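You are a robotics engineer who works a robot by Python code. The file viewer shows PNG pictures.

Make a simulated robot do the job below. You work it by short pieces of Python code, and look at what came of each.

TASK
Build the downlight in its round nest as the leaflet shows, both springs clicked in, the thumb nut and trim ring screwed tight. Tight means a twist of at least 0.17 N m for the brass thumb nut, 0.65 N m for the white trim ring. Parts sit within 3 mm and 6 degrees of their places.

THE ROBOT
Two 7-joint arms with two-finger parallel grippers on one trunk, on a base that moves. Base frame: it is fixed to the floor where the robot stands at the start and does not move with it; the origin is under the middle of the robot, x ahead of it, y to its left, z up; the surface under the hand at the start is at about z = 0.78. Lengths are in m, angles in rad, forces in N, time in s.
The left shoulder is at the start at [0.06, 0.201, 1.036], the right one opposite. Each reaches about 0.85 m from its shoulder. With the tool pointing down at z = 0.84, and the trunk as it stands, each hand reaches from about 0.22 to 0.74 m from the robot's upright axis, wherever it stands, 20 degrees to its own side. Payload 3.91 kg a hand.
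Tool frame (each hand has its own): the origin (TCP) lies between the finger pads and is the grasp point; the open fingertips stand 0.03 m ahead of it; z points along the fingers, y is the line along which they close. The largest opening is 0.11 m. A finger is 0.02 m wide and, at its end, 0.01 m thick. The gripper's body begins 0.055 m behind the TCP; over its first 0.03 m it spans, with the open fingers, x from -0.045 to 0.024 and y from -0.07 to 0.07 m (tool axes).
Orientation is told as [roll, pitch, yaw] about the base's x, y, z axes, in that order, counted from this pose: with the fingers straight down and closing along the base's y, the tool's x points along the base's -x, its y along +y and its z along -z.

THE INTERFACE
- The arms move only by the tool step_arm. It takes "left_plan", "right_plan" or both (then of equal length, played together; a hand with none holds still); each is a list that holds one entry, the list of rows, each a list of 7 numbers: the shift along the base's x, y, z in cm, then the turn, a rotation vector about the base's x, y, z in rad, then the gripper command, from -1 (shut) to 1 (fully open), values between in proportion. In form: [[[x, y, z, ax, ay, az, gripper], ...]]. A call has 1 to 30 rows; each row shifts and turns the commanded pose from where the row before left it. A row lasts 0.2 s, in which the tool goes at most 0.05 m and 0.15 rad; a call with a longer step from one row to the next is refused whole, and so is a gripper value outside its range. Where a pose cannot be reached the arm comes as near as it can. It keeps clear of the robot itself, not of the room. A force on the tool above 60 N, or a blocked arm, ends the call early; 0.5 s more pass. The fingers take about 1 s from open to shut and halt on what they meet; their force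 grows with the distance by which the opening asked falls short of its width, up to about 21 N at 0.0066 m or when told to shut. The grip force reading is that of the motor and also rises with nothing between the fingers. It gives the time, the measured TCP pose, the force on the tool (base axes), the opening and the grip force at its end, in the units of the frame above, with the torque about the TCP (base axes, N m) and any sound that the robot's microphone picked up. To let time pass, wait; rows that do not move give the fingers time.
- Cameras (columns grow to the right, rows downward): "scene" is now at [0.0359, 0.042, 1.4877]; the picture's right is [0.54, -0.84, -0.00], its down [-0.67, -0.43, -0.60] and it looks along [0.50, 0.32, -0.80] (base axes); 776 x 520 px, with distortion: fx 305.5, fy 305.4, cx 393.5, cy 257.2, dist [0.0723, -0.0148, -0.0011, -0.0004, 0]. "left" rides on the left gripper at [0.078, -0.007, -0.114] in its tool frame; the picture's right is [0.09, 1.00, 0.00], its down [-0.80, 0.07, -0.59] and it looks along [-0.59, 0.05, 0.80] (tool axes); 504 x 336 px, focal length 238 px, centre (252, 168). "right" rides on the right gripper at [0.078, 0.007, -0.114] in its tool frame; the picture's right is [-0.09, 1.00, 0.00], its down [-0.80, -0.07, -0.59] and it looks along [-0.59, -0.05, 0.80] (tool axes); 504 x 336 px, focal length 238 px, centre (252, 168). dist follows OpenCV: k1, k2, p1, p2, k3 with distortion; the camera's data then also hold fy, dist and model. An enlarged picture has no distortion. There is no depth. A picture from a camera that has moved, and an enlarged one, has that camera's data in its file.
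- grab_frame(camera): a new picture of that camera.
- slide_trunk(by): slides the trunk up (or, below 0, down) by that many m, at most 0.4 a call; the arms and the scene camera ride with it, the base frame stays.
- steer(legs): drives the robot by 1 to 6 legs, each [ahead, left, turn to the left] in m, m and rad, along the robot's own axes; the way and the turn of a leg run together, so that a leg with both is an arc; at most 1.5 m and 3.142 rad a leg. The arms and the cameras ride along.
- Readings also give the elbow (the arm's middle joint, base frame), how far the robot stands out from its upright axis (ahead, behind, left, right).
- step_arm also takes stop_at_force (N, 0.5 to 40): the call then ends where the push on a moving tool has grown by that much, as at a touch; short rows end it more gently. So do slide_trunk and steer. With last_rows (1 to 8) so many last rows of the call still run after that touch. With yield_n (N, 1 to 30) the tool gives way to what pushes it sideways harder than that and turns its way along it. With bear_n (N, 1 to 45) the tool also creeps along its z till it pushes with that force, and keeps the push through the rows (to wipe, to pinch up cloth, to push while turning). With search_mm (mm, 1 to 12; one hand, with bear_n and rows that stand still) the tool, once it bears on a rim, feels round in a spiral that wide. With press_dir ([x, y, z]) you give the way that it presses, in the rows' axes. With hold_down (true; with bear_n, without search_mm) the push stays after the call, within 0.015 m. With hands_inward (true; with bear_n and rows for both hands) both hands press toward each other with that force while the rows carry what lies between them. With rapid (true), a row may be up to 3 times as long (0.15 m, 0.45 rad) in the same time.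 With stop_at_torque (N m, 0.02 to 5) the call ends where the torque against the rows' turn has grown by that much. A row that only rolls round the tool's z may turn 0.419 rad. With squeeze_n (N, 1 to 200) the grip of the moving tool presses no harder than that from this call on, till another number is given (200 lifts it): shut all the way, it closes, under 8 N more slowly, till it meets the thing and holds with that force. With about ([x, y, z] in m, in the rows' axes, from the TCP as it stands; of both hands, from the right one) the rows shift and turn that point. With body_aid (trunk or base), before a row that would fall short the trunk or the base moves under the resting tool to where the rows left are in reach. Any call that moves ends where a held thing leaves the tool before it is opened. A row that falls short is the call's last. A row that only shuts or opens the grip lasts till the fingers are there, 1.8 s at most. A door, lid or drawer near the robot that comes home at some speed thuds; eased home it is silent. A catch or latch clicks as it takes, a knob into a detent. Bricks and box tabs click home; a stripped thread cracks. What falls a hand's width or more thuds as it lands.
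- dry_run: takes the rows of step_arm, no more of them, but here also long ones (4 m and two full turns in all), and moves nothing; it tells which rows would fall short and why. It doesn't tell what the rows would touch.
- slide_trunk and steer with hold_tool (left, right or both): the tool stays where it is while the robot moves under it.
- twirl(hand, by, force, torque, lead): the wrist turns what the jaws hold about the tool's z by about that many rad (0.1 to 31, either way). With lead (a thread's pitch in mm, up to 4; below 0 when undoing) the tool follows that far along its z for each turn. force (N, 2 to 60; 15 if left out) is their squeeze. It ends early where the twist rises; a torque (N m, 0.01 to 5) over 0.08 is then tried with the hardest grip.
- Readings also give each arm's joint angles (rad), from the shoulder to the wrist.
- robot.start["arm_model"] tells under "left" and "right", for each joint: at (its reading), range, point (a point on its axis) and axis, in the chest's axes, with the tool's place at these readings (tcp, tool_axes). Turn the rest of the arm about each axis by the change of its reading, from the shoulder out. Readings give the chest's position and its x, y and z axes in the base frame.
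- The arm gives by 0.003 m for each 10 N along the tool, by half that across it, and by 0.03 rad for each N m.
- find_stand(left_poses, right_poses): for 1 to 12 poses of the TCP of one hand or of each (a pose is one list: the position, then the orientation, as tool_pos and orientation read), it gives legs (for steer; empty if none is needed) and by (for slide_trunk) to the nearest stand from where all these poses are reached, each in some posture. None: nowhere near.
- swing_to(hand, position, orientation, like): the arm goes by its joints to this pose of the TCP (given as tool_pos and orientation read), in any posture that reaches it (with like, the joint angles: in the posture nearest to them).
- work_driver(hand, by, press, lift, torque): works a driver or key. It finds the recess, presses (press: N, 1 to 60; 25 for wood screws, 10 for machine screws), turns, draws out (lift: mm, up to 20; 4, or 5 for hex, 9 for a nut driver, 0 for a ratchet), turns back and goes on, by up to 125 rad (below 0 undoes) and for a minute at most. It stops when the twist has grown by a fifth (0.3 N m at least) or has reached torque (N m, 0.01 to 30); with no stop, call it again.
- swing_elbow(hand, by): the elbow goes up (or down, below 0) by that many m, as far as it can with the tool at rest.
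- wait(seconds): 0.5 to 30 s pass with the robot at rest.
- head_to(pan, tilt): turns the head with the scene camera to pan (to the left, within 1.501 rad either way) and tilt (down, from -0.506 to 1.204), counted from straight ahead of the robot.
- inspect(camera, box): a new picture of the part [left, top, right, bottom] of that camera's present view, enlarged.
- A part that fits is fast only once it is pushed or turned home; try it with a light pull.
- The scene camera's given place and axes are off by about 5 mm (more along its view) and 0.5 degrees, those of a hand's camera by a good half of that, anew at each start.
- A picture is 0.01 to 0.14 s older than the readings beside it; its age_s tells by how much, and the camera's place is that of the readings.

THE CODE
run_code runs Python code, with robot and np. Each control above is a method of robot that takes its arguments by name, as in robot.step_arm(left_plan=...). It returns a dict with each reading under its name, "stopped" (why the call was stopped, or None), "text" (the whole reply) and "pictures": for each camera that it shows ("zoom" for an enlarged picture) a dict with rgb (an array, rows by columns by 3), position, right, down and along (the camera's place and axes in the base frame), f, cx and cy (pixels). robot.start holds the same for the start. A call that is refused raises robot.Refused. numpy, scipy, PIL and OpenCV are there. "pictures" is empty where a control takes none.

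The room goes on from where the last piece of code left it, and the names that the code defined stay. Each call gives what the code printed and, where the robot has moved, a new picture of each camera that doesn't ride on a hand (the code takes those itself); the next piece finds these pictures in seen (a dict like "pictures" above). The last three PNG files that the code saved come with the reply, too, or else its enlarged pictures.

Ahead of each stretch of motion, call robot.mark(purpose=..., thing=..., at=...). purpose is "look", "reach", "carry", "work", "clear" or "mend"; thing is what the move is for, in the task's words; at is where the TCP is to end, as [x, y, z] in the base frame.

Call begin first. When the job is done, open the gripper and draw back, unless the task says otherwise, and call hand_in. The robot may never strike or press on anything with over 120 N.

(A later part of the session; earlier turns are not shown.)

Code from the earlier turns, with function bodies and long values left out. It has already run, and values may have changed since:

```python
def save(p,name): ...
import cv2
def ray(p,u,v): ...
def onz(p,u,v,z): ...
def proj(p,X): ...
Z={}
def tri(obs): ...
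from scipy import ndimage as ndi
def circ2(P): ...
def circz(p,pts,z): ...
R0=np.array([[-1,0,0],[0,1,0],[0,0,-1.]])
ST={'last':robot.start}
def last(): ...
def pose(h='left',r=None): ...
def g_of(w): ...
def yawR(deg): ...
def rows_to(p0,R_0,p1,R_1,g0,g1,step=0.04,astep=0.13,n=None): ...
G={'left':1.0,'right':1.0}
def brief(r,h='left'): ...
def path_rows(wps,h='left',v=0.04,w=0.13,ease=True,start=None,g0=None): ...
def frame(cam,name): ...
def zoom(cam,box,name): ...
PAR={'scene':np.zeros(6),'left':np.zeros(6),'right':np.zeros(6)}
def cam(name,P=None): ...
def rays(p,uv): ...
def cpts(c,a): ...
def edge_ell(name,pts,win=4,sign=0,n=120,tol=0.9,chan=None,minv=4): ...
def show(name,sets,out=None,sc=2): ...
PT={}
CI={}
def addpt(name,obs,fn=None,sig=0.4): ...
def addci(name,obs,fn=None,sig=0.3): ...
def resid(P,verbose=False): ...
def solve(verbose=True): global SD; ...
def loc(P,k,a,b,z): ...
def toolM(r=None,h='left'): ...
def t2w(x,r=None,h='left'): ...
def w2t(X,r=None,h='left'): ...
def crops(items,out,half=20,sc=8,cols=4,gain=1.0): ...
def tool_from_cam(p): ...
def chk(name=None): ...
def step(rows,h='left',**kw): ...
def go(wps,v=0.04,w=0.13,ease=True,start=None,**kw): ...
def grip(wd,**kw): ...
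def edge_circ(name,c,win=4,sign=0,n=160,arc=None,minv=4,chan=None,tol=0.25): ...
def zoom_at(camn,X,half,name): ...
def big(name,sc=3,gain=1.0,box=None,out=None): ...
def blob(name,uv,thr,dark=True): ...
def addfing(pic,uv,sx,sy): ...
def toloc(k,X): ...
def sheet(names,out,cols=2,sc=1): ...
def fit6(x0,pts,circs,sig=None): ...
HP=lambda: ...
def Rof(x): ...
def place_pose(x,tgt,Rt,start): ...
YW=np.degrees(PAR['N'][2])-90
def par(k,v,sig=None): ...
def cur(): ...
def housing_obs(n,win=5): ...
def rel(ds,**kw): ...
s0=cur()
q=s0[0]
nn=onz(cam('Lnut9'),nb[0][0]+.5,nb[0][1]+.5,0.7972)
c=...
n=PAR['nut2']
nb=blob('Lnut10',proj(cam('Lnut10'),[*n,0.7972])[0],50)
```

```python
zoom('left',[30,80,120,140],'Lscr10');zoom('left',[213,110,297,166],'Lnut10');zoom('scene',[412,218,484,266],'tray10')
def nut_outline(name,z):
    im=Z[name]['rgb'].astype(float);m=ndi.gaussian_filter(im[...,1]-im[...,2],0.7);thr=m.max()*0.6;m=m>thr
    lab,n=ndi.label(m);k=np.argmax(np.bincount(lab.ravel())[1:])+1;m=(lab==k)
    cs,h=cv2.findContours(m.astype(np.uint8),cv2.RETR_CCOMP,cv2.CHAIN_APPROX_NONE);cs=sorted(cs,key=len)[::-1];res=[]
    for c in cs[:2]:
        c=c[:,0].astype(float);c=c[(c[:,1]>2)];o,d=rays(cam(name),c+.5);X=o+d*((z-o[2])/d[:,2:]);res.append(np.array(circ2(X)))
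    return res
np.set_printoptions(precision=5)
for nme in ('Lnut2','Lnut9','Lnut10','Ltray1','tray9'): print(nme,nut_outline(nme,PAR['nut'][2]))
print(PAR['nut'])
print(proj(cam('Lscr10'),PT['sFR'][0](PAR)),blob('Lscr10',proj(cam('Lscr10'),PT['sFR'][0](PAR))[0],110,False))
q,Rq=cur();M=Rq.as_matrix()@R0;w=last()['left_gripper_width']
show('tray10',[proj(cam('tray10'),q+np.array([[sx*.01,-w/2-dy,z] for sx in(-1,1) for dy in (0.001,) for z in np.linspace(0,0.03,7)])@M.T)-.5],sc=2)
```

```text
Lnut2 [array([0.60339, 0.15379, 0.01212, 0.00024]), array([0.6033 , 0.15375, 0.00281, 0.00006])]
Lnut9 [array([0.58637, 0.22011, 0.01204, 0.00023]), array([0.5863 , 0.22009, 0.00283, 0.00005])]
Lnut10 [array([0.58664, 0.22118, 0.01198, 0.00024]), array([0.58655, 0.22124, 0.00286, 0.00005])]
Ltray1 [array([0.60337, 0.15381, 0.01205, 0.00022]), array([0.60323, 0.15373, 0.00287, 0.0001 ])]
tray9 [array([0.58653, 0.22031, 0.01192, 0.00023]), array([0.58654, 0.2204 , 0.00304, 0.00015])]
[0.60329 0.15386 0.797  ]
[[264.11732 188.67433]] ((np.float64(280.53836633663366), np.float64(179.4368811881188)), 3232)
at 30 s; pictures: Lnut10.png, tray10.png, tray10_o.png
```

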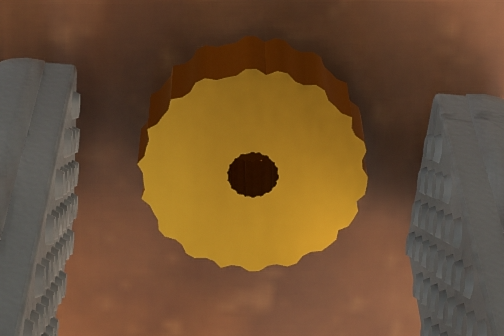

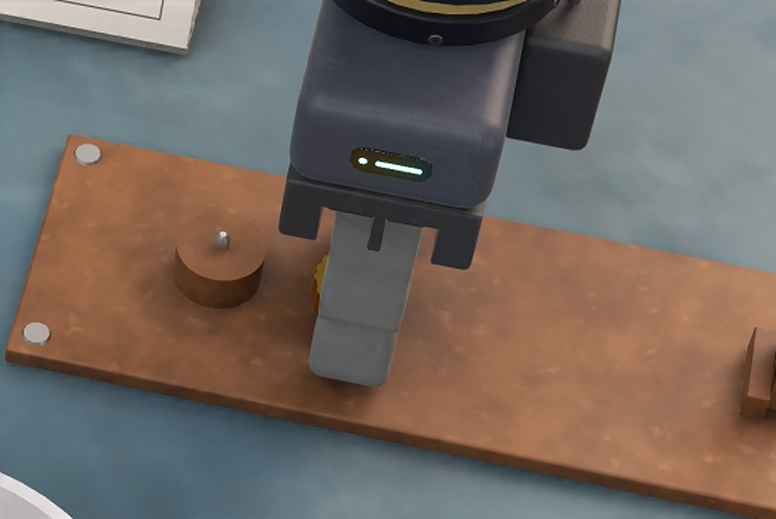

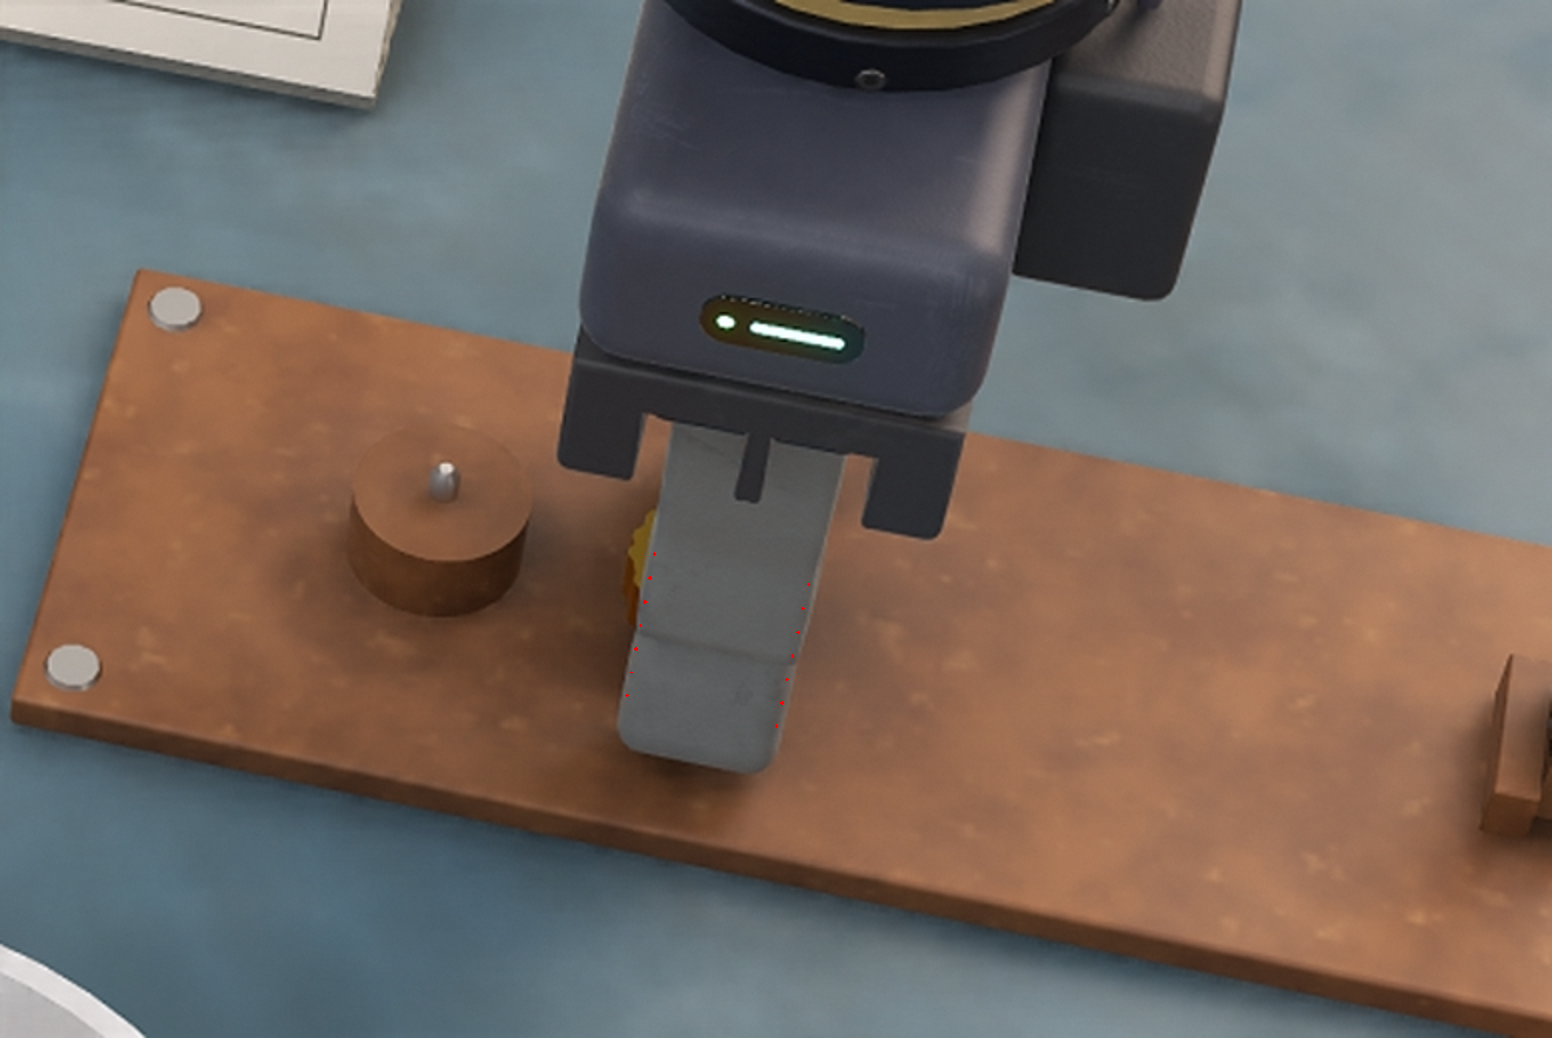

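```python
robot.mark(purpose='reach',thing='brass thumb nut',at=[0.5863,0.2206,0.819])
r=step([[-0.04,0.17,-0.03,0,0,0,g_of(0.034)],[0,0,0,0,0,0,-1]],squeeze_n=15)
chk('L11');zoom('left',[213,110,297,166],'Lnut11');o=nut_outline('Lnut11',PAR['nut'][2]);print(o)
q,Rq=cur();print('in tool',(np.array([*o[0][:2],PAR['nut'][2]])-q)@(Rq.as_matrix()@R0))
H=PAR['H1']
wps=[((q[0]-0.003,q[1],0.85),yawR(YW+10),None),((q[0]-0.05,q[1]+0.008,0.892),yawR(YW+60),None),((H[0]+0.012,H[1]-0.002,0.895),yawR(YW+165),None),((H[0],H[1],0.88),yawR(YW+180),None),((H[0],H[1],0.862),None,None)]
rows=path_rows(wps,v=0.025,w=0.145,start=(q,Rq));print(len(rows),robot.dry_run(left_plan=[rows])['text'])
```

```text
t 30.6 pos [0.5873, 0.2199, 0.82] ori [  0.3  -0.2 -72.1] F [0.0, 0.8, 2.4] M [0.03, 0.04, 0.0] w 0.0241 gf 13.5 stopped: None
   > left joints allow a turn about the tool's z of: [2.269, -4.538]
cam-tool [0.58559 0.2203  0.82044] [  0.29  -0.15 -72.08] | read-cam [ 1.7 -0.4 -0.4] [-0.   -0.03 -0.05] | cmd-cam [ 0.3  1.6 -1.7] [-0.29  0.15 -0.13]
[array([0.58511, 0.2196 , 0.01147, 0.00093]), array([0.58573, 0.22034, 0.00287, 0.00005])]
in tool [-0.00046 -0.00079  0.02343]
24 every row is in reach
at 31 s; pictures: scene, L11.png, Lnut11.png
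```

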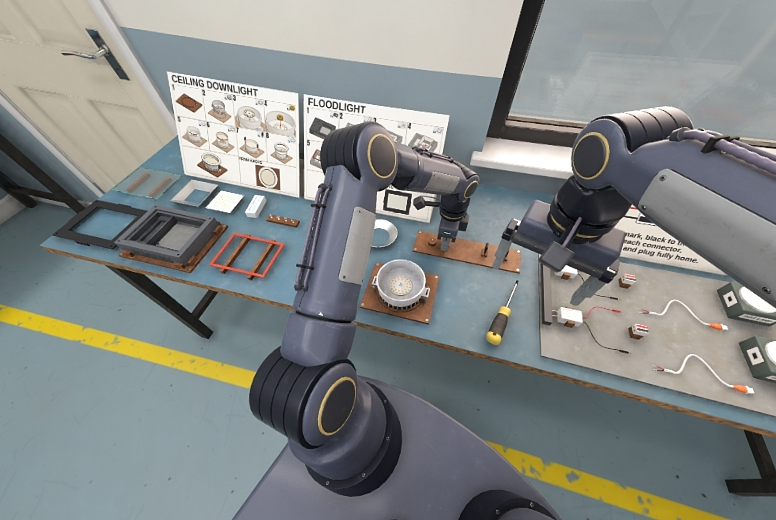

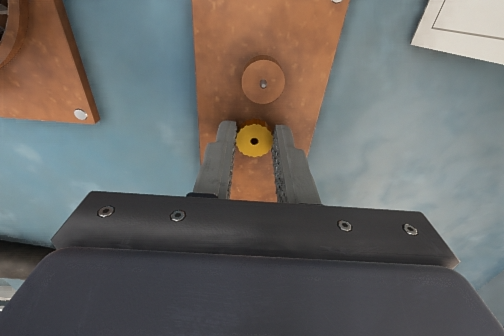

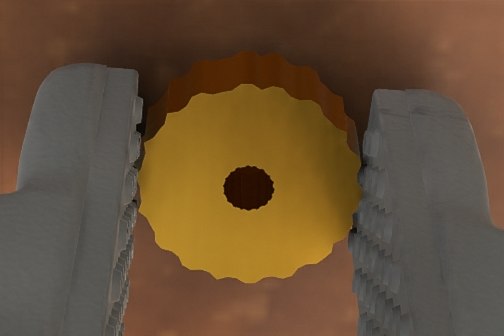

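```python
robot.mark(purpose='carry',thing='brass thumb nut',at=[float(H[0]),float(H[1]),0.856])
r=go(wps,v=0.025,w=0.145,start=(q,Rq))
chk('L12');zoom('left',[130,25,380,205],'Lhous12');zoom('left',[213,110,297,166],'Lnut12');zoom('scene',[365,255,440,315],'nest12');zoom('right',[345,0,495,100],'Rnest12')
for k,sg in (('H1ro',-1),('H1ri',1)):
    e,c=edge_circ('Lhous12',CI[k][0](PAR),7,sg);print(k,len(e),c)
q,Rq=cur();print(nut_outline('Lnut12',q[2]-0.0234))
sheet(['Lhous12','Lnut12','Rnest12'],'s.png',3)
```

```text
t 35.9 pos [0.3885, 0.2494, 0.8624] ori [  0.2   0.1 107.4] F [-0.8, -0.6, 0.7] M [0.0, -0.02, 0.01] w 0.0241 gf 13.6 stopped: None
   > left joints allow a turn about the tool's z of: [5.585, -2.094]
cam-tool [0.38925 0.24977 0.86118] [  0.1    0.17 107.44] | read-cam [-0.7 -0.4  1.2] [ 0.13 -0.05 -0.07] | cmd-cam [0.1 0.  0.8] [-0.1  -0.17  0.35]
H1ro 106 [0.38954 0.24876 0.84352 0.06082]
H1ri 116 [0.38955 0.24872 0.84352 0.05718]
[array([0.38914, 0.25022, 0.01171, 0.00056]), array([0.38924, 0.24963, 0.00273, 0.00005])]
at 36 s; pictures: scene, nest12.png, Rnest12.png, s.png
```

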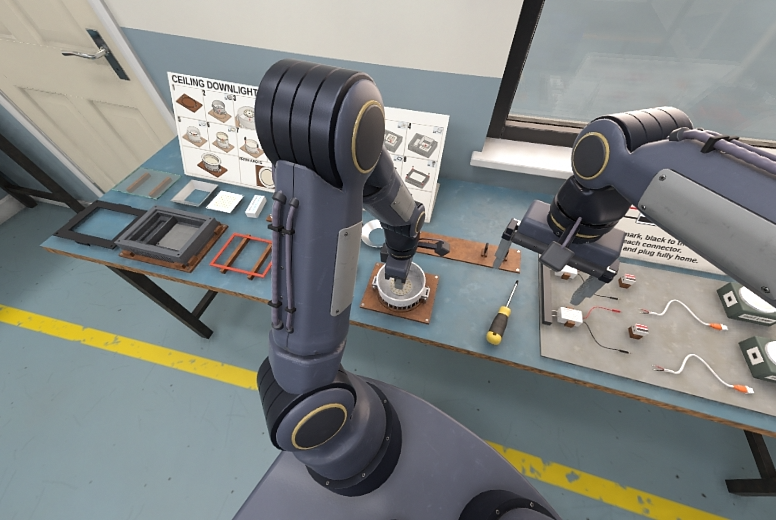

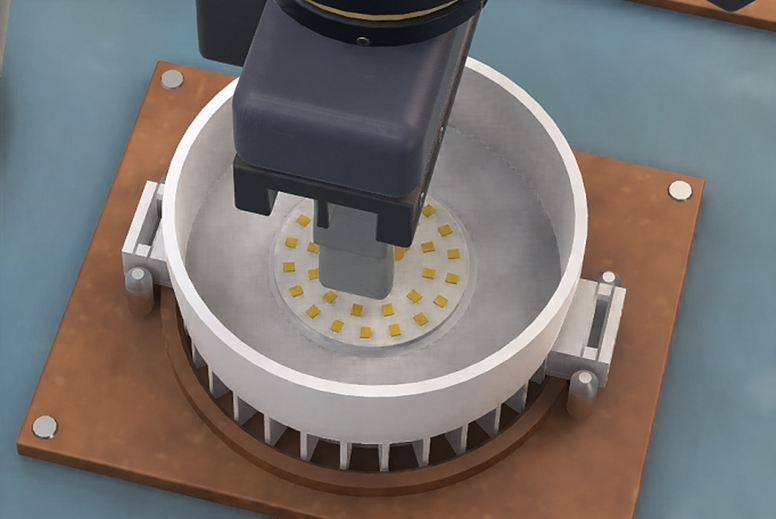

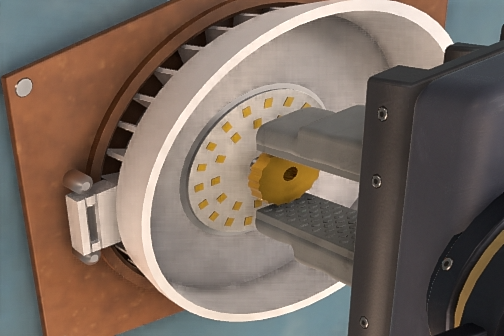

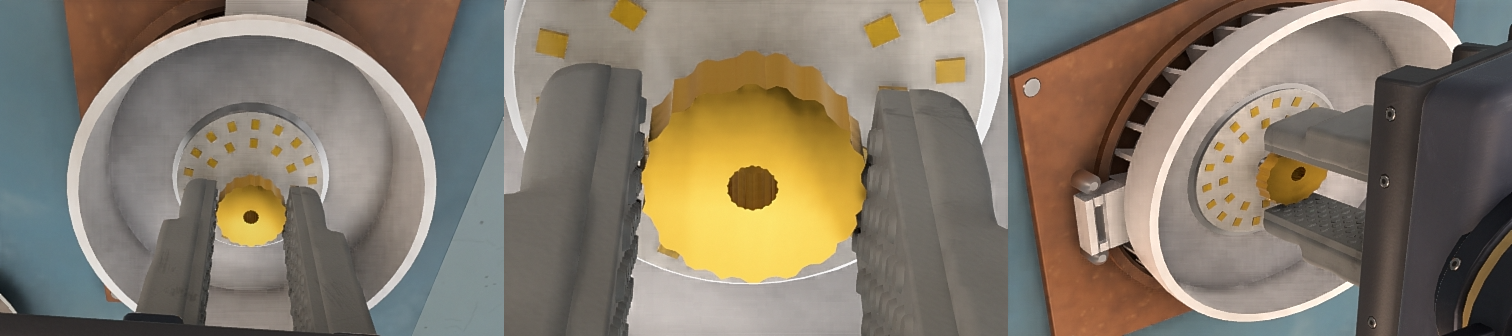

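```python
for n in ('Lhous12','nest12','Rnest12'): housing_obs(n,6)
zoom('right',[400,30,484,86],'Rnut12')
p0=proj(cam('Rnut12'),[0.38924,0.24963,0.8378])[0];print(p0)
crops([('Rnut12',p0)],'c.png',half=30,sc=8)
```

```text
Lhous12 H1ro 106 [0.38954 0.24877 0.84352 0.06082]
Lhous12 H1ri 116 [0.38955 0.24872 0.84352 0.05718]
nest12 H1ro 127 [0.38943 0.24989 0.84352 0.06083]
nest12 H1ri 127 [0.38942 0.24987 0.84352 0.05726]
Rnest12 H1ro 99 [0.38964 0.25069 0.84352 0.06097]
Rnest12 H1ri 116 [0.38963 0.25064 0.84352 0.05731]
[180.18585 131.13138]
at 36 s; pictures: Rnut12.png, c.png
```

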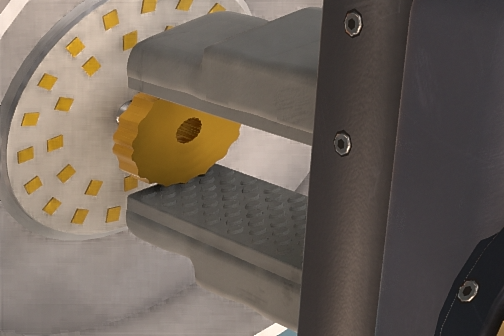

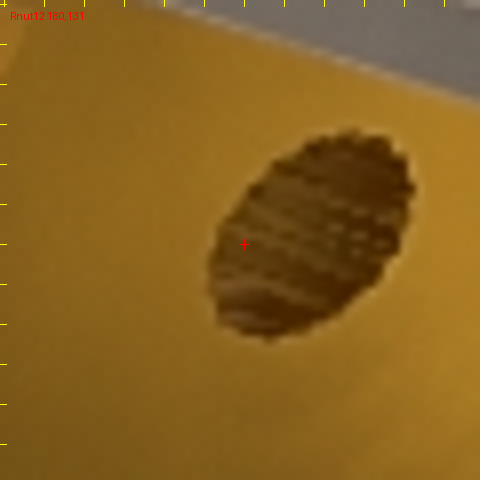

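```python
print(onz(cam('Rnut12'),188.9,130.4,0.8378))
r=rel([((0.3,-1.0,-1.5),),((0.3,-1.0,-11),)],v=0.0015,stop_at_force=3)
chk('L13');zoom('left',[213,110,297,166],'Lnut13');zoom('right',[400,30,484,86],'Rnut13');zoom('left',[130,25,380,205],'Lhous13')
for k,sg in (('H1ro',-1),('H1ri',1)):
    e,c=edge_circ('Lhous13',CI[k][0](PAR),7,sg);print(k,len(e),c)
q,Rq=cur();print(nut_outline('Lnut13',q[2]-0.0234))
sheet(['Lhous13','Lnut13','Rnut13'],'s.png',3)
```

```text
[0.38926 0.25162 0.8378 ]
t 38.3 pos [0.3906, 0.2483, 0.8521] ori [  0.2   0.1 107.4] F [0.0, 1.4, 1.0] M [0.03, -0.02, 0.0] w 0.0241 gf 13.2 stopped: stopped in row 9 (left hand): the force on the tool changed by as much as was asked; the commanded pose now lies on the row's line, as far along as the tool got
   > left joints allow a turn about the tool's z of: [5.585, -2.094]
   > stopped in row 9 (left hand): the force on the tool changed by as much as was asked; the commanded pose now lies on the row's line, as far along as the tool got
cam-tool [0.39082 0.24929 0.85129] [  0.08   0.23 107.37] | read-cam [-0.2 -1.   0.8] [ 0.15 -0.18  0.  ] | cmd-cam [-1.3 -0.5 -1.1] [ 0.02 -0.07  0.07]
H1ro 105 [0.39087 0.24909 0.84352 0.06072]
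H1ri 114 [0.39087 0.24907 0.84352 0.0571 ]
[array([0.39068, 0.24983, 0.01167, 0.00056]), array([0.39082, 0.24914, 0.00281, 0.00007])]
at 38 s; pictures: scene, Rnut13.png, Lhous13.png, s.png
```

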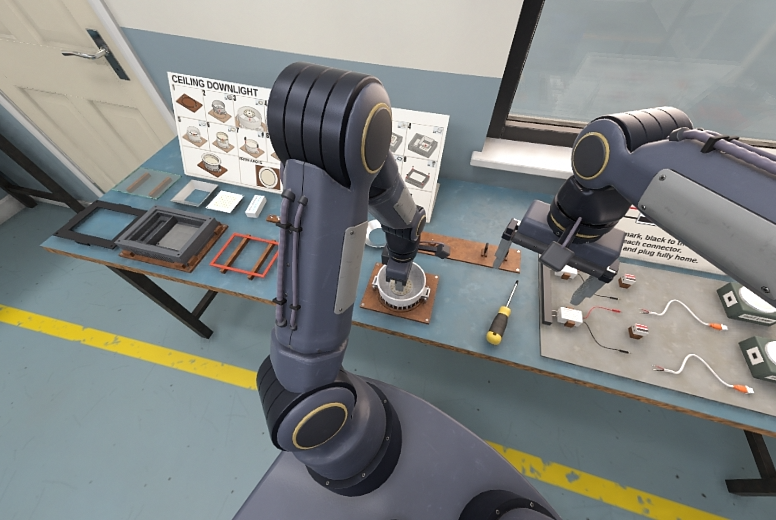

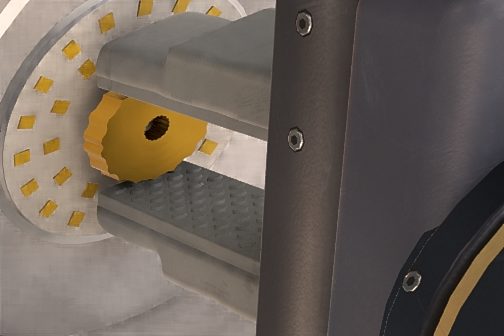

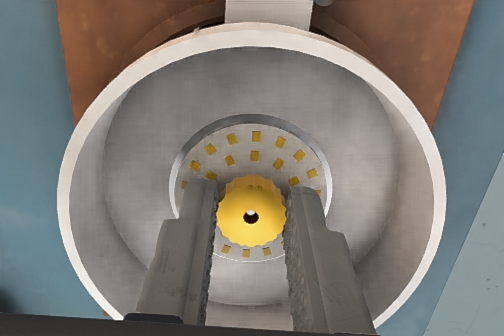

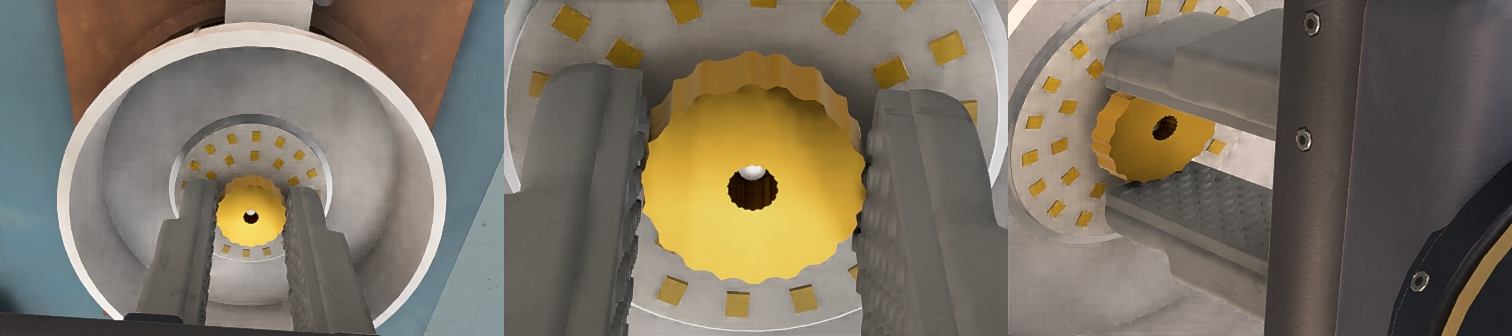

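```python
robot.mark(purpose='work',thing='brass thumb nut',at=[float(H[0]),float(H[1]),0.849])
rows=[[0,0,0,0,0,-a,-1] for a in [0.2]+[0.38]*13+[0.2]]
r=step(rows,bear_n=3,stop_at_torque=0.15)
chk('L14');zoom('left',[213,110,297,166],'Lnut14');zoom('right',[400,30,484,86],'Rnut14');zoom('left',[130,25,380,205],'Lhous14')
for k,sg in (('H1ro',-1),('H1ri',1)):
    e,c=edge_circ('Lhous14',CI[k][0](PAR),7,sg);print(k,len(e),c)
q,Rq=cur();print(nut_outline('Lnut14',q[2]-0.0234))
sheet(['Lhous14','Lnut14','Rnut14'],'s.png',3)
```

```text
t 42.0 pos [0.3907, 0.2499, 0.8517] ori [ -0.1  -0.1 161.6] F [-0.4, -1.0, 3.0] M [-0.01, -0.03, 0.0] w 0.0241 gf 13.6 stopped: None
   > left joints allow a turn about the tool's z of: [0.349, -6.283]
cam-tool [0.39006 0.24869 0.85127] [ -0.02   0.02 161.6 ] | read-cam [0.6 1.2 0.4] [-0.1  -0.08  0.03] | cmd-cam [-0.5  0.1 -1.1] [ 0.12  0.15 -0.13]
H1ro 88 [0.38971 0.24877 0.84352 0.06113]
H1ri 114 [0.38973 0.24875 0.84352 0.05748]
[array([0.39102, 0.24907, 0.01199, 0.00168]), array([0.39011, 0.24868, 0.00285, 0.00006])]
at 42 s; pictures: scene, Rnut14.png, Lhous14.png, s.png
```

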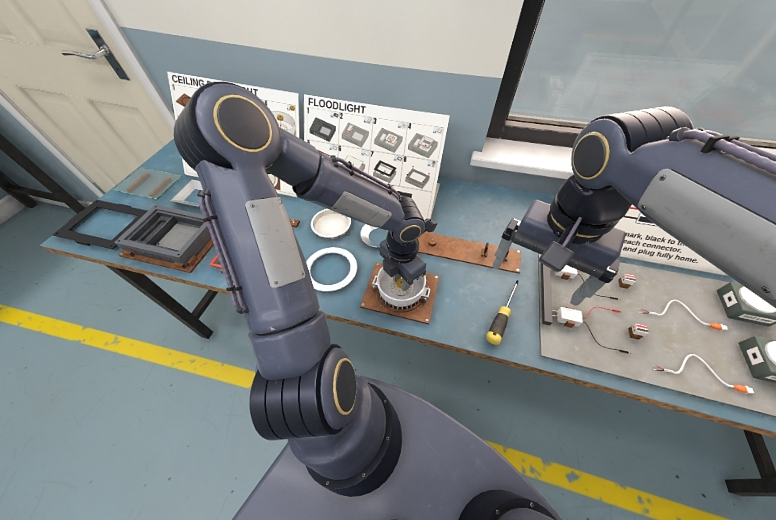

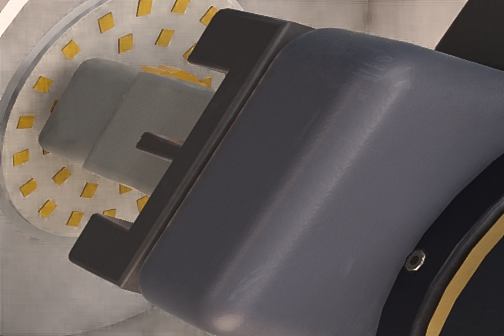

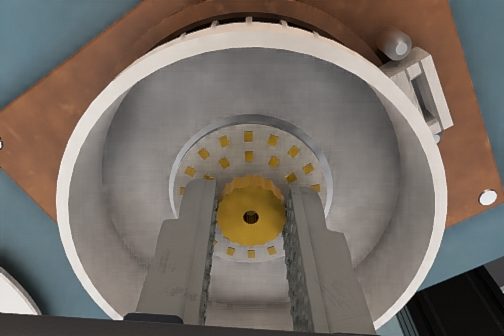

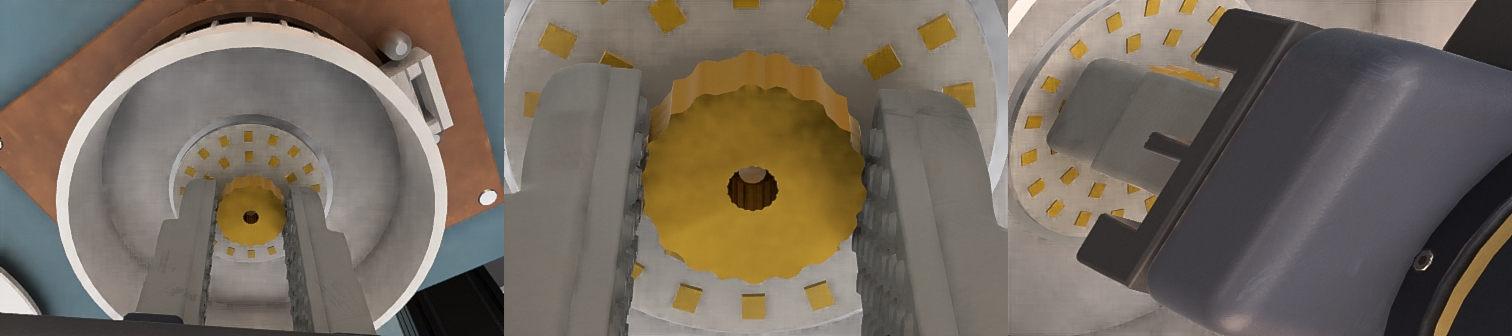

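```python
r=robot.twirl(hand='left',by=28,force=15,torque=0.22,lead=0.8);ST['last']=r;brief(r);G['left']=g_of(r['left_gripper_width'])
chk('L15');zoom('left',[213,110,297,166],'Lnut15');zoom('right',[400,30,484,86],'Rnut15');zoom('left',[130,25,380,205],'Lhous15')
for k,sg in (('H1ro',-1),('H1ri',1)):
    e,c=edge_circ('Lhous15',CI[k][0](PAR),7,sg);print(k,len(e),c)
sheet(['Lhous15','Lnut15','Rnut15'],'s.png',3)
```

```text
t 100.7 pos [0.3893, 0.2496, 0.851] ori [ -0.1  -0.9 -48.9] F [0.3, 0.2, 0.2] M [0.03, 0.0, 0.0] w 0.0383 gf 0.1 stopped: the twist at the wrist rose to the torque asked for
   > fingers rolled: 20.298
   > strokes: 10
   > stopped: the twist at the wrist rose to the torque asked for
cam-tool [0.38868 0.2497  0.84966] [ -0.22  -0.72 -48.89] | read-cam [ 0.6 -0.1  1.3] [ 0.11 -0.14 -0.04] | cmd-cam [ 0.9 -0.9  0.5] [  0.33   0.89 210.37]
H1ro 98 [0.38824 0.25009 0.84352 0.06072]
H1ri 104 [0.38823 0.2501  0.84352 0.0571 ]
at 101 s; pictures: scene, Rnut15.png, Lhous15.png, s.png
```

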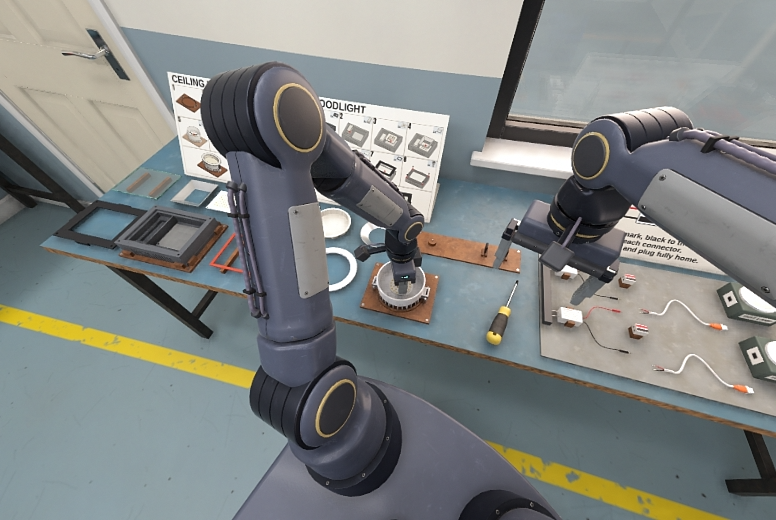

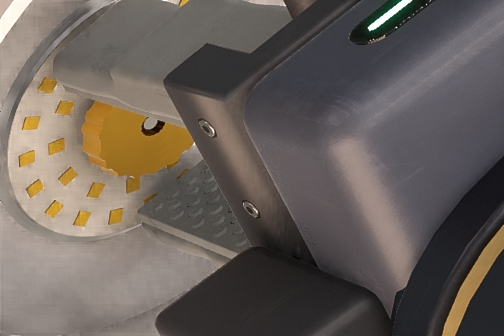

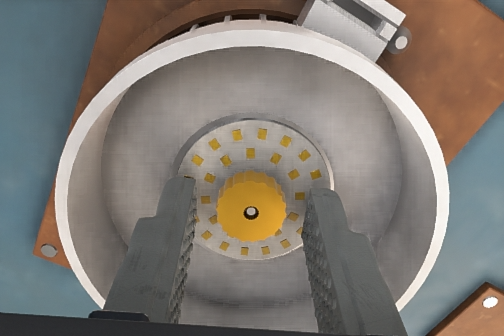

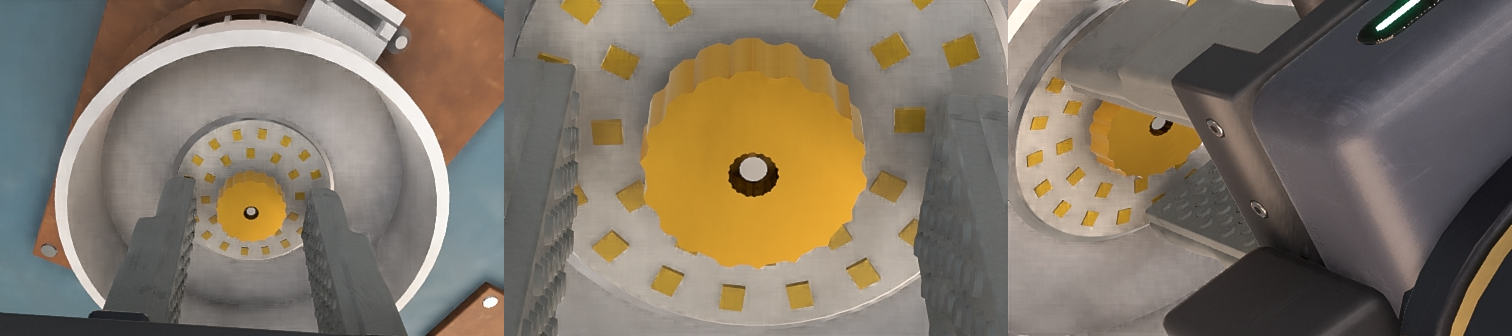

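```python
zoom('scene',[348,213,412,256],'refl15');e,c=edge_circ('refl15',PAR['F0'][:4],6,-1);print(c,len(e))
F=PAR['F0'];psi=-49;xt=-np.array([np.cos(np.radians(psi)),np.sin(np.radians(psi))])
tp=F[:2]-0.028*xt
if np.linalg.norm(c[:2]-F[:2])<0.003 and len(e)>25:
    s0=cur();q=s0[0]
    robot.mark(purpose='reach',thing='reflector',at=[*map(float,F[:2]-0.025*xt),0.8214])
    r=go([((q[0],q[1],0.878),None,0.05),((q[0]+0.02,q[1]+0.02,0.893),yawR(psi),0.07),((tp[0]-0.04,tp[1]-0.04,0.888),None,0.11),((*tp,0.86),None,None),((*tp,0.833),None,None)],v=0.028,start=s0)
    chk('L16');zoom('left',[140,0,400,200],'Lrefl16')
    e,c=edge_circ('Lrefl16',PAR['F0'][:4],6,-1);print(c,len(e));show('Lrefl16',[e])
```

```text
[0.51989 0.40825 0.79443 0.05539] 60
t 103.3 pos [0.5389, 0.3876, 0.8332] ori [  0.3  -0.4 -48.6] F [0.2, -0.6, -0.4] M [-0.03, 0.01, -0.02] w 0.1089 gf 0.0 stopped: None
   > left joints allow a turn about the tool's z of: [2.269, -4.712]
cam-tool [0.53914 0.38769 0.83147] [  0.19  -0.25 -48.64] | read-cam [-0.2 -0.1  1.7] [ 0.09 -0.15 -0.01] | cmd-cam [-1.1 -0.9  1.5] [-0.19  0.25 -0.36]
[0.51941 0.40859 0.79443 0.05473] 130
at 103 s; pictures: scene, L16.png, Lrefl16.png, Lrefl16_o.png
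```

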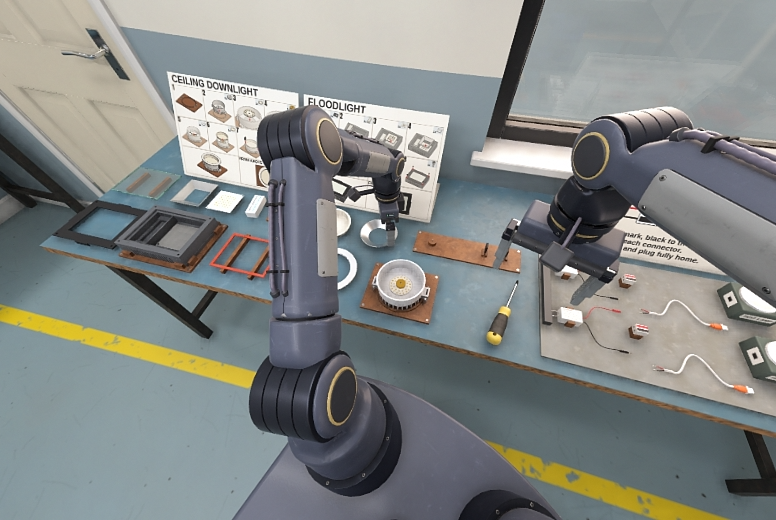

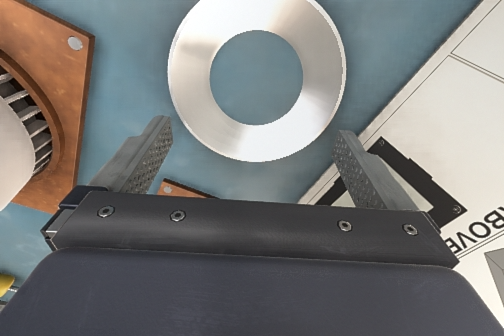

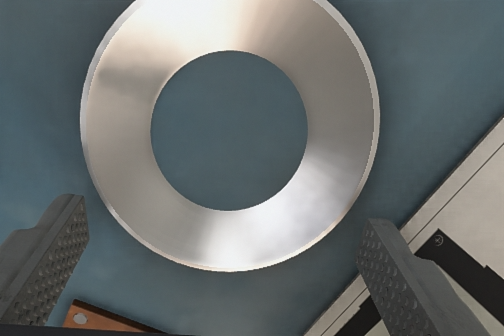

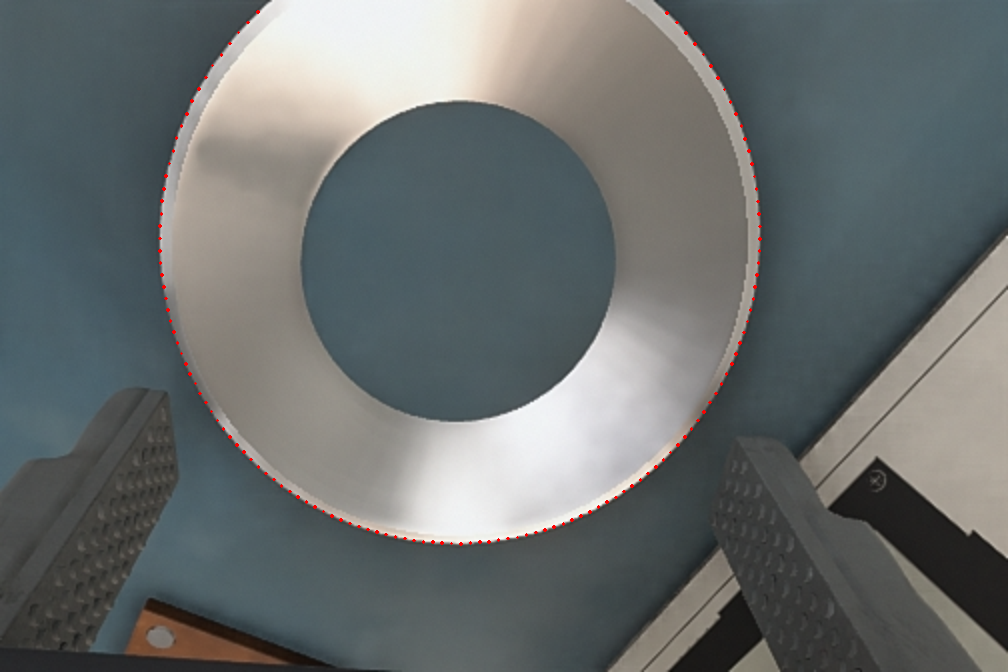

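```python
addci('Ro',[('Lrefl16',e)],sig=0.2);e2,c=edge_circ('Lrefl16',PAR['F0'][[0,1,4,5]],6,1);print(c);addci('Ri',[('Lrefl16',e2)],sig=0.2)
def screw(name,key,sig=0.25,win=0.007):
    p=cam(name);X=np.array(PT[key][0](PAR));e,c=edge_circ(name,[*X,0.004],max(3,0.0025*p['f']/np.linalg.norm(X-p['position'])),-1,n=40,chan=[-0.5,0,1.5],tol=0.5)
    uv=proj(p,c[:3])[0]-0.5;print(name,key,(c[:2]-X[:2])*1000,c[3],len(e));addpt(key,[(name,tuple(uv))],sig=sig)
zoom_at('left',PT['sFL'][0](PAR),30,'Lscr16');screw('Lscr16','sFL');addpt('tNL',[('Lrefl16',(79.7,317.8))])
solve(False);print(PAR['F0'],PAR['H1'],PAR['H1z']);q,Rq=cur();print(q,Rq.as_euler('xyz',degrees=True));print('refl in tool',(PAR['F0'][:3]-q)@(Rq.as_matrix()@R0))
```

```text
[0.51937 0.4086  0.78005 0.03144]
Lscr16 sFL [1.15073 1.64035] 0.0036062227818243805 21
cost 67.91759208806005
scene [-1.17499  2.05714  2.19091 -2.15344 -2.87258 -1.85703] sd [1.3 1.2 1.5 1.4 1.6 1.6]
left [-0.73106 -1.35711  1.5843   0.24937 -5.11145  0.90234] sd [0.3 0.4 0.8 1.6 1.6 1.4]
right [-0.53443 -2.82106  2.04222  0.23827 -6.58529 -0.9994 ] sd [0.9 1.  1.1 1.7 1.8 1.8]
[0.51985 0.40781 0.79365 0.05545 0.77924 0.03182] [0.38943 0.24944 0.31057] [0.84289]
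[0.53899 0.38751 0.83297] [  0.16509  -0.28487 -48.63705]
refl in tool [ 0.02808 -0.00106  0.03917]
at 103 s; pictures: Lscr16.png
```

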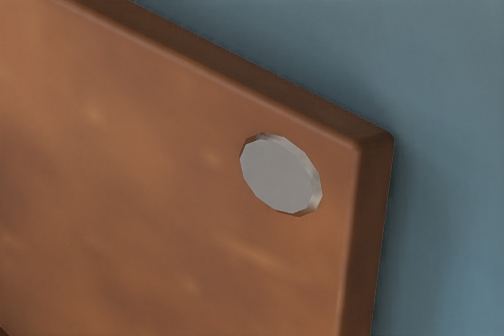

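```python
q,Rq=cur();M=Rq.as_matrix()@R0
r=go([(q+M@[0.0005,-0.0011,0.007],yawR(psi),0.11),(q+M@[0.003,-0.0011,0.013],None,None)],v=0.006,start=(q,Rq))
chk('L17');zoom('left',[140,0,400,200],'Lrefl17')
def circ_in_tool(name,c0,r_true,sign=-1,win=6):
    """circle of known radius: centre in tool frame (height from apparent size)"""
    e,c=edge_circ(name,[*c0[:3],r_true],win,sign);o=cam(name)['position'];X=o+(c[:3]-o)*r_true/c[3]
    q,Rq=cur();return (X-q)@(Rq.as_matrix()@R0),X,e
print(circ_in_tool('Lrefl17',PAR['F0'],PAR['F0'][3])[:2])
```

```text
t 104.7 pos [0.5367, 0.3882, 0.8187] ori [  0.2   0.2 -49.3] F [-0.1, -0.8, 0.0] M [0.01, -0.01, 0.01] w 0.1089 gf 0.0 stopped: None
   > left joints allow a turn about the tool's z of: [2.269, -4.712]
cam-tool [0.53552 0.38807 0.82023] [  0.21   0.29 -49.21] | read-cam [ 1.2  0.1 -1.5] [-0.04 -0.12 -0.07] | cmd-cam [ 0.7  1.  -0.3] [-0.21 -0.29  0.21]
(array([0.02494, 0.00085, 0.02591]), array([0.51986, 0.40766, 0.79445]))
at 105 s; pictures: scene, L17.png, Lrefl17.png
```

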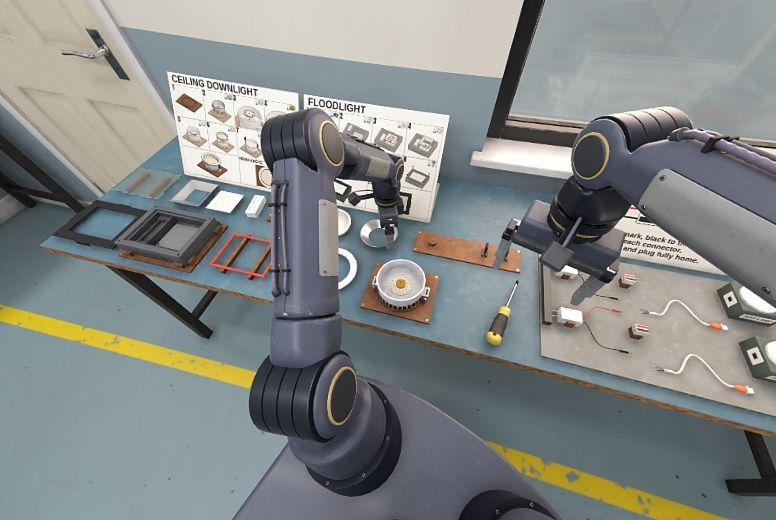

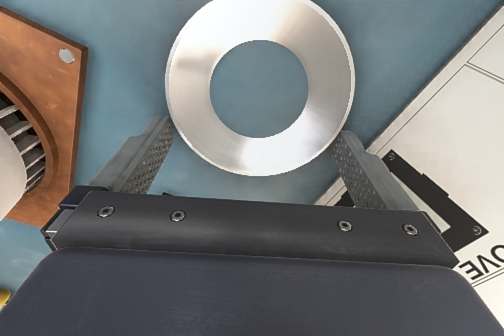

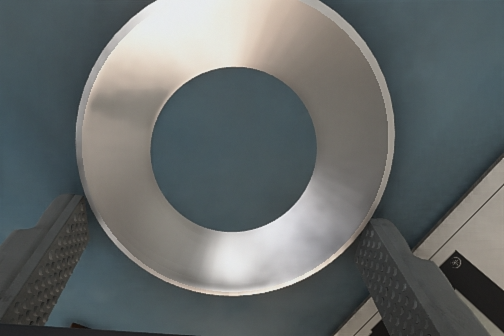

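```python
r=grip(0.099,squeeze_n=8)
chk();zoom('left',[140,0,400,200],'Lrefl18');a=circ_in_tool('Lrefl18',PAR['F0'],PAR['F0'][3]);print(a[:2])
if r['left_grasp_force']>3 and a[0][0]<0.029:
    robot.mark(purpose='carry',thing='reflector',at=[*map(float,PAR['H1'][:2]-0.025*xt),0.874])
    r=rel([((0,0,14),)],v=0.007)
    chk('L19');zoom('left',[140,0,400,200],'Lrefl19');q,Rq=cur();b=circ_in_tool('Lrefl19',q+Rq.as_matrix()@R0@a[0],PAR['F0'][3]);print(b[:2])
    zoom('right',[425,75,504,150],'Rrefl19')
    sheet(['Lrefl18','Lrefl19','Rrefl19'],'s.png',3)
```

```text
t 105.4 pos [0.5368, 0.3886, 0.8188] ori [  0.1   0.2 -49.3] F [-0.2, 0.8, 0.1] M [0.0, -0.03, 0.0] w 0.1048 gf 7.1 stopped: None
   > left joints allow a turn about the tool's z of: [2.269, -4.712]
cam-tool [0.53586 0.38891 0.82022] [  0.04   0.28 -49.24] | read-cam [ 0.9 -0.3 -1.4] [ 0.07 -0.05 -0.04] | cmd-cam [ 0.4  0.1 -0.3] [-0.04 -0.28  0.24]
(array([0.02492, 0.00001, 0.02591]), array([0.51953, 0.4079 , 0.79443]))
t 106.5 pos [0.5354, 0.3868, 0.8326] ori [  0.1   0.2 -49.3] F [0.0, 1.1, -0.4] M [-0.01, 0.0, 0.02] w 0.1048 gf 7.0 stopped: None
   > left joints allow a turn about the tool's z of: [2.269, -4.712]
cam-tool [0.53653 0.38771 0.83421] [  0.12   0.3  -49.25] | read-cam [-1.1 -0.9 -1.6] [-0.   -0.07 -0.02] | cmd-cam [-0.7  1.2  0. ] [-0.07 -0.01  0.01]
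(array([0.02492, 0.00005, 0.02592]), array([0.52026, 0.40675, 0.80842]))
at 107 s; pictures: scene, Lrefl19.png, Rrefl19.png, s.png
```

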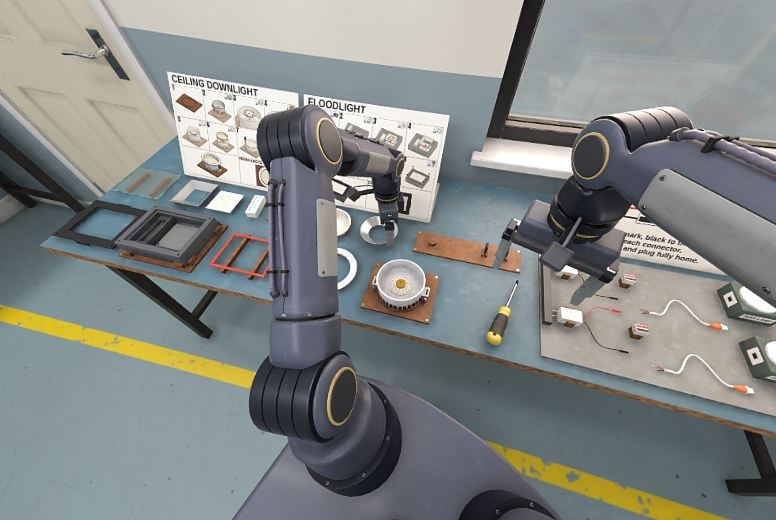

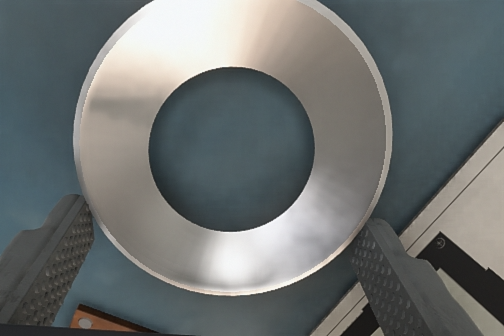

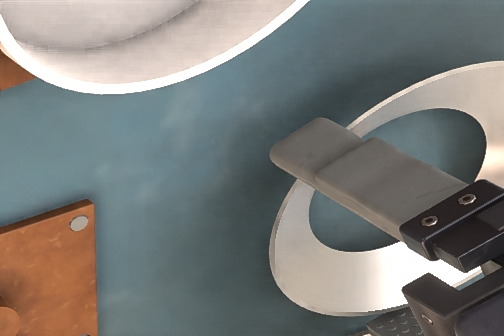

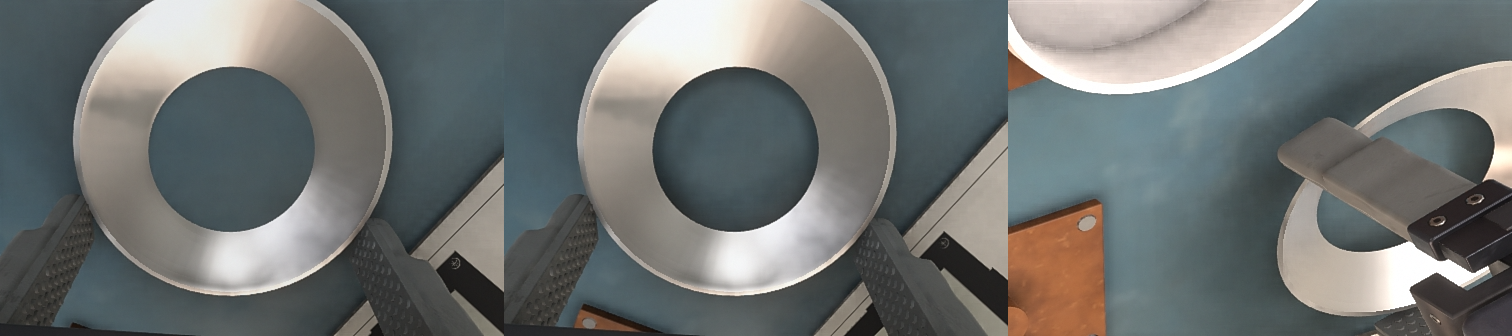

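```python
s0=cur();q=s0[0];tp=PAR['H1'][:2]-0.0249*xt
r=go([((q[0]-0.003,q[1]-0.003,0.87),None,None),((q[0]-0.03,q[1]-0.035,0.897),yawR(psi),None),((tp[0]+0.008,tp[1]+0.01,0.897),None,None),((*tp,0.889),None,None),((*tp,0.879),None,None)],v=0.018,start=s0)
chk('L20');zoom('left',[120,0,400,210],'Lrefl20');q,Rq=cur();b=circ_in_tool('Lrefl20',q+Rq.as_matrix()@R0@a[0],PAR['F0'][3],win=3,sign=0);print(b[:2])
zoom('scene',[365,255,440,315],'nest20');zoom('right',[345,0,495,100],'Rnest20')
for n in ('Lrefl20','nest20','Rnest20'):
    for k,sg in (('H1ro',-1),):
        e,c=edge_circ(n,CI[k][0](PAR),6,sg);print(n,k,len(e),c)
    e2,c=edge_circ(n,[*b[1],PAR['F0'][3]],6,0);print(n,'refl',len(e2),c);show(n,[e,e2],sc=2 if n[0]!='n' else 1)
```

```text
t 110.1 pos [0.406, 0.2312, 0.8794] ori [ -0.4  -0.2 -49.2] F [0.4, 0.0, 0.5] M [-0.05, 0.01, -0.03] w 0.1048 gf 6.6 stopped: None
   > left joints allow a turn about the tool's z of: [2.793, -4.712]
cam-tool [0.4053  0.23173 0.87871] [ -0.4   -0.19 -49.13] | read-cam [ 0.7 -0.5  0.7] [-0.    0.02 -0.03] | cmd-cam [ 0.5 -1.1  0.3] [0.4  0.19 0.13]
(array([ 0.0247 , -0.00014,  0.02584]), array([0.38895, 0.25014, 0.8528 ]))
Lrefl20 H1ro 45 [0.38995 0.24958 0.84289 0.06131]
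Lrefl20 refl 106 [0.38895 0.25013 0.8528  0.05544]
nest20 H1ro 48 [0.3899  0.25006 0.84289 0.06091]
nest20 refl 79 [0.3891  0.25048 0.8528  0.05506]
Rnest20 H1ro 47 [0.39    0.25053 0.84289 0.06097]
Rnest20 refl 80 [0.38964 0.25099 0.8528  0.05543]
at 110 s; pictures: scene, Lrefl20_o.png, nest20_o.png, Rnest20_o.png
```

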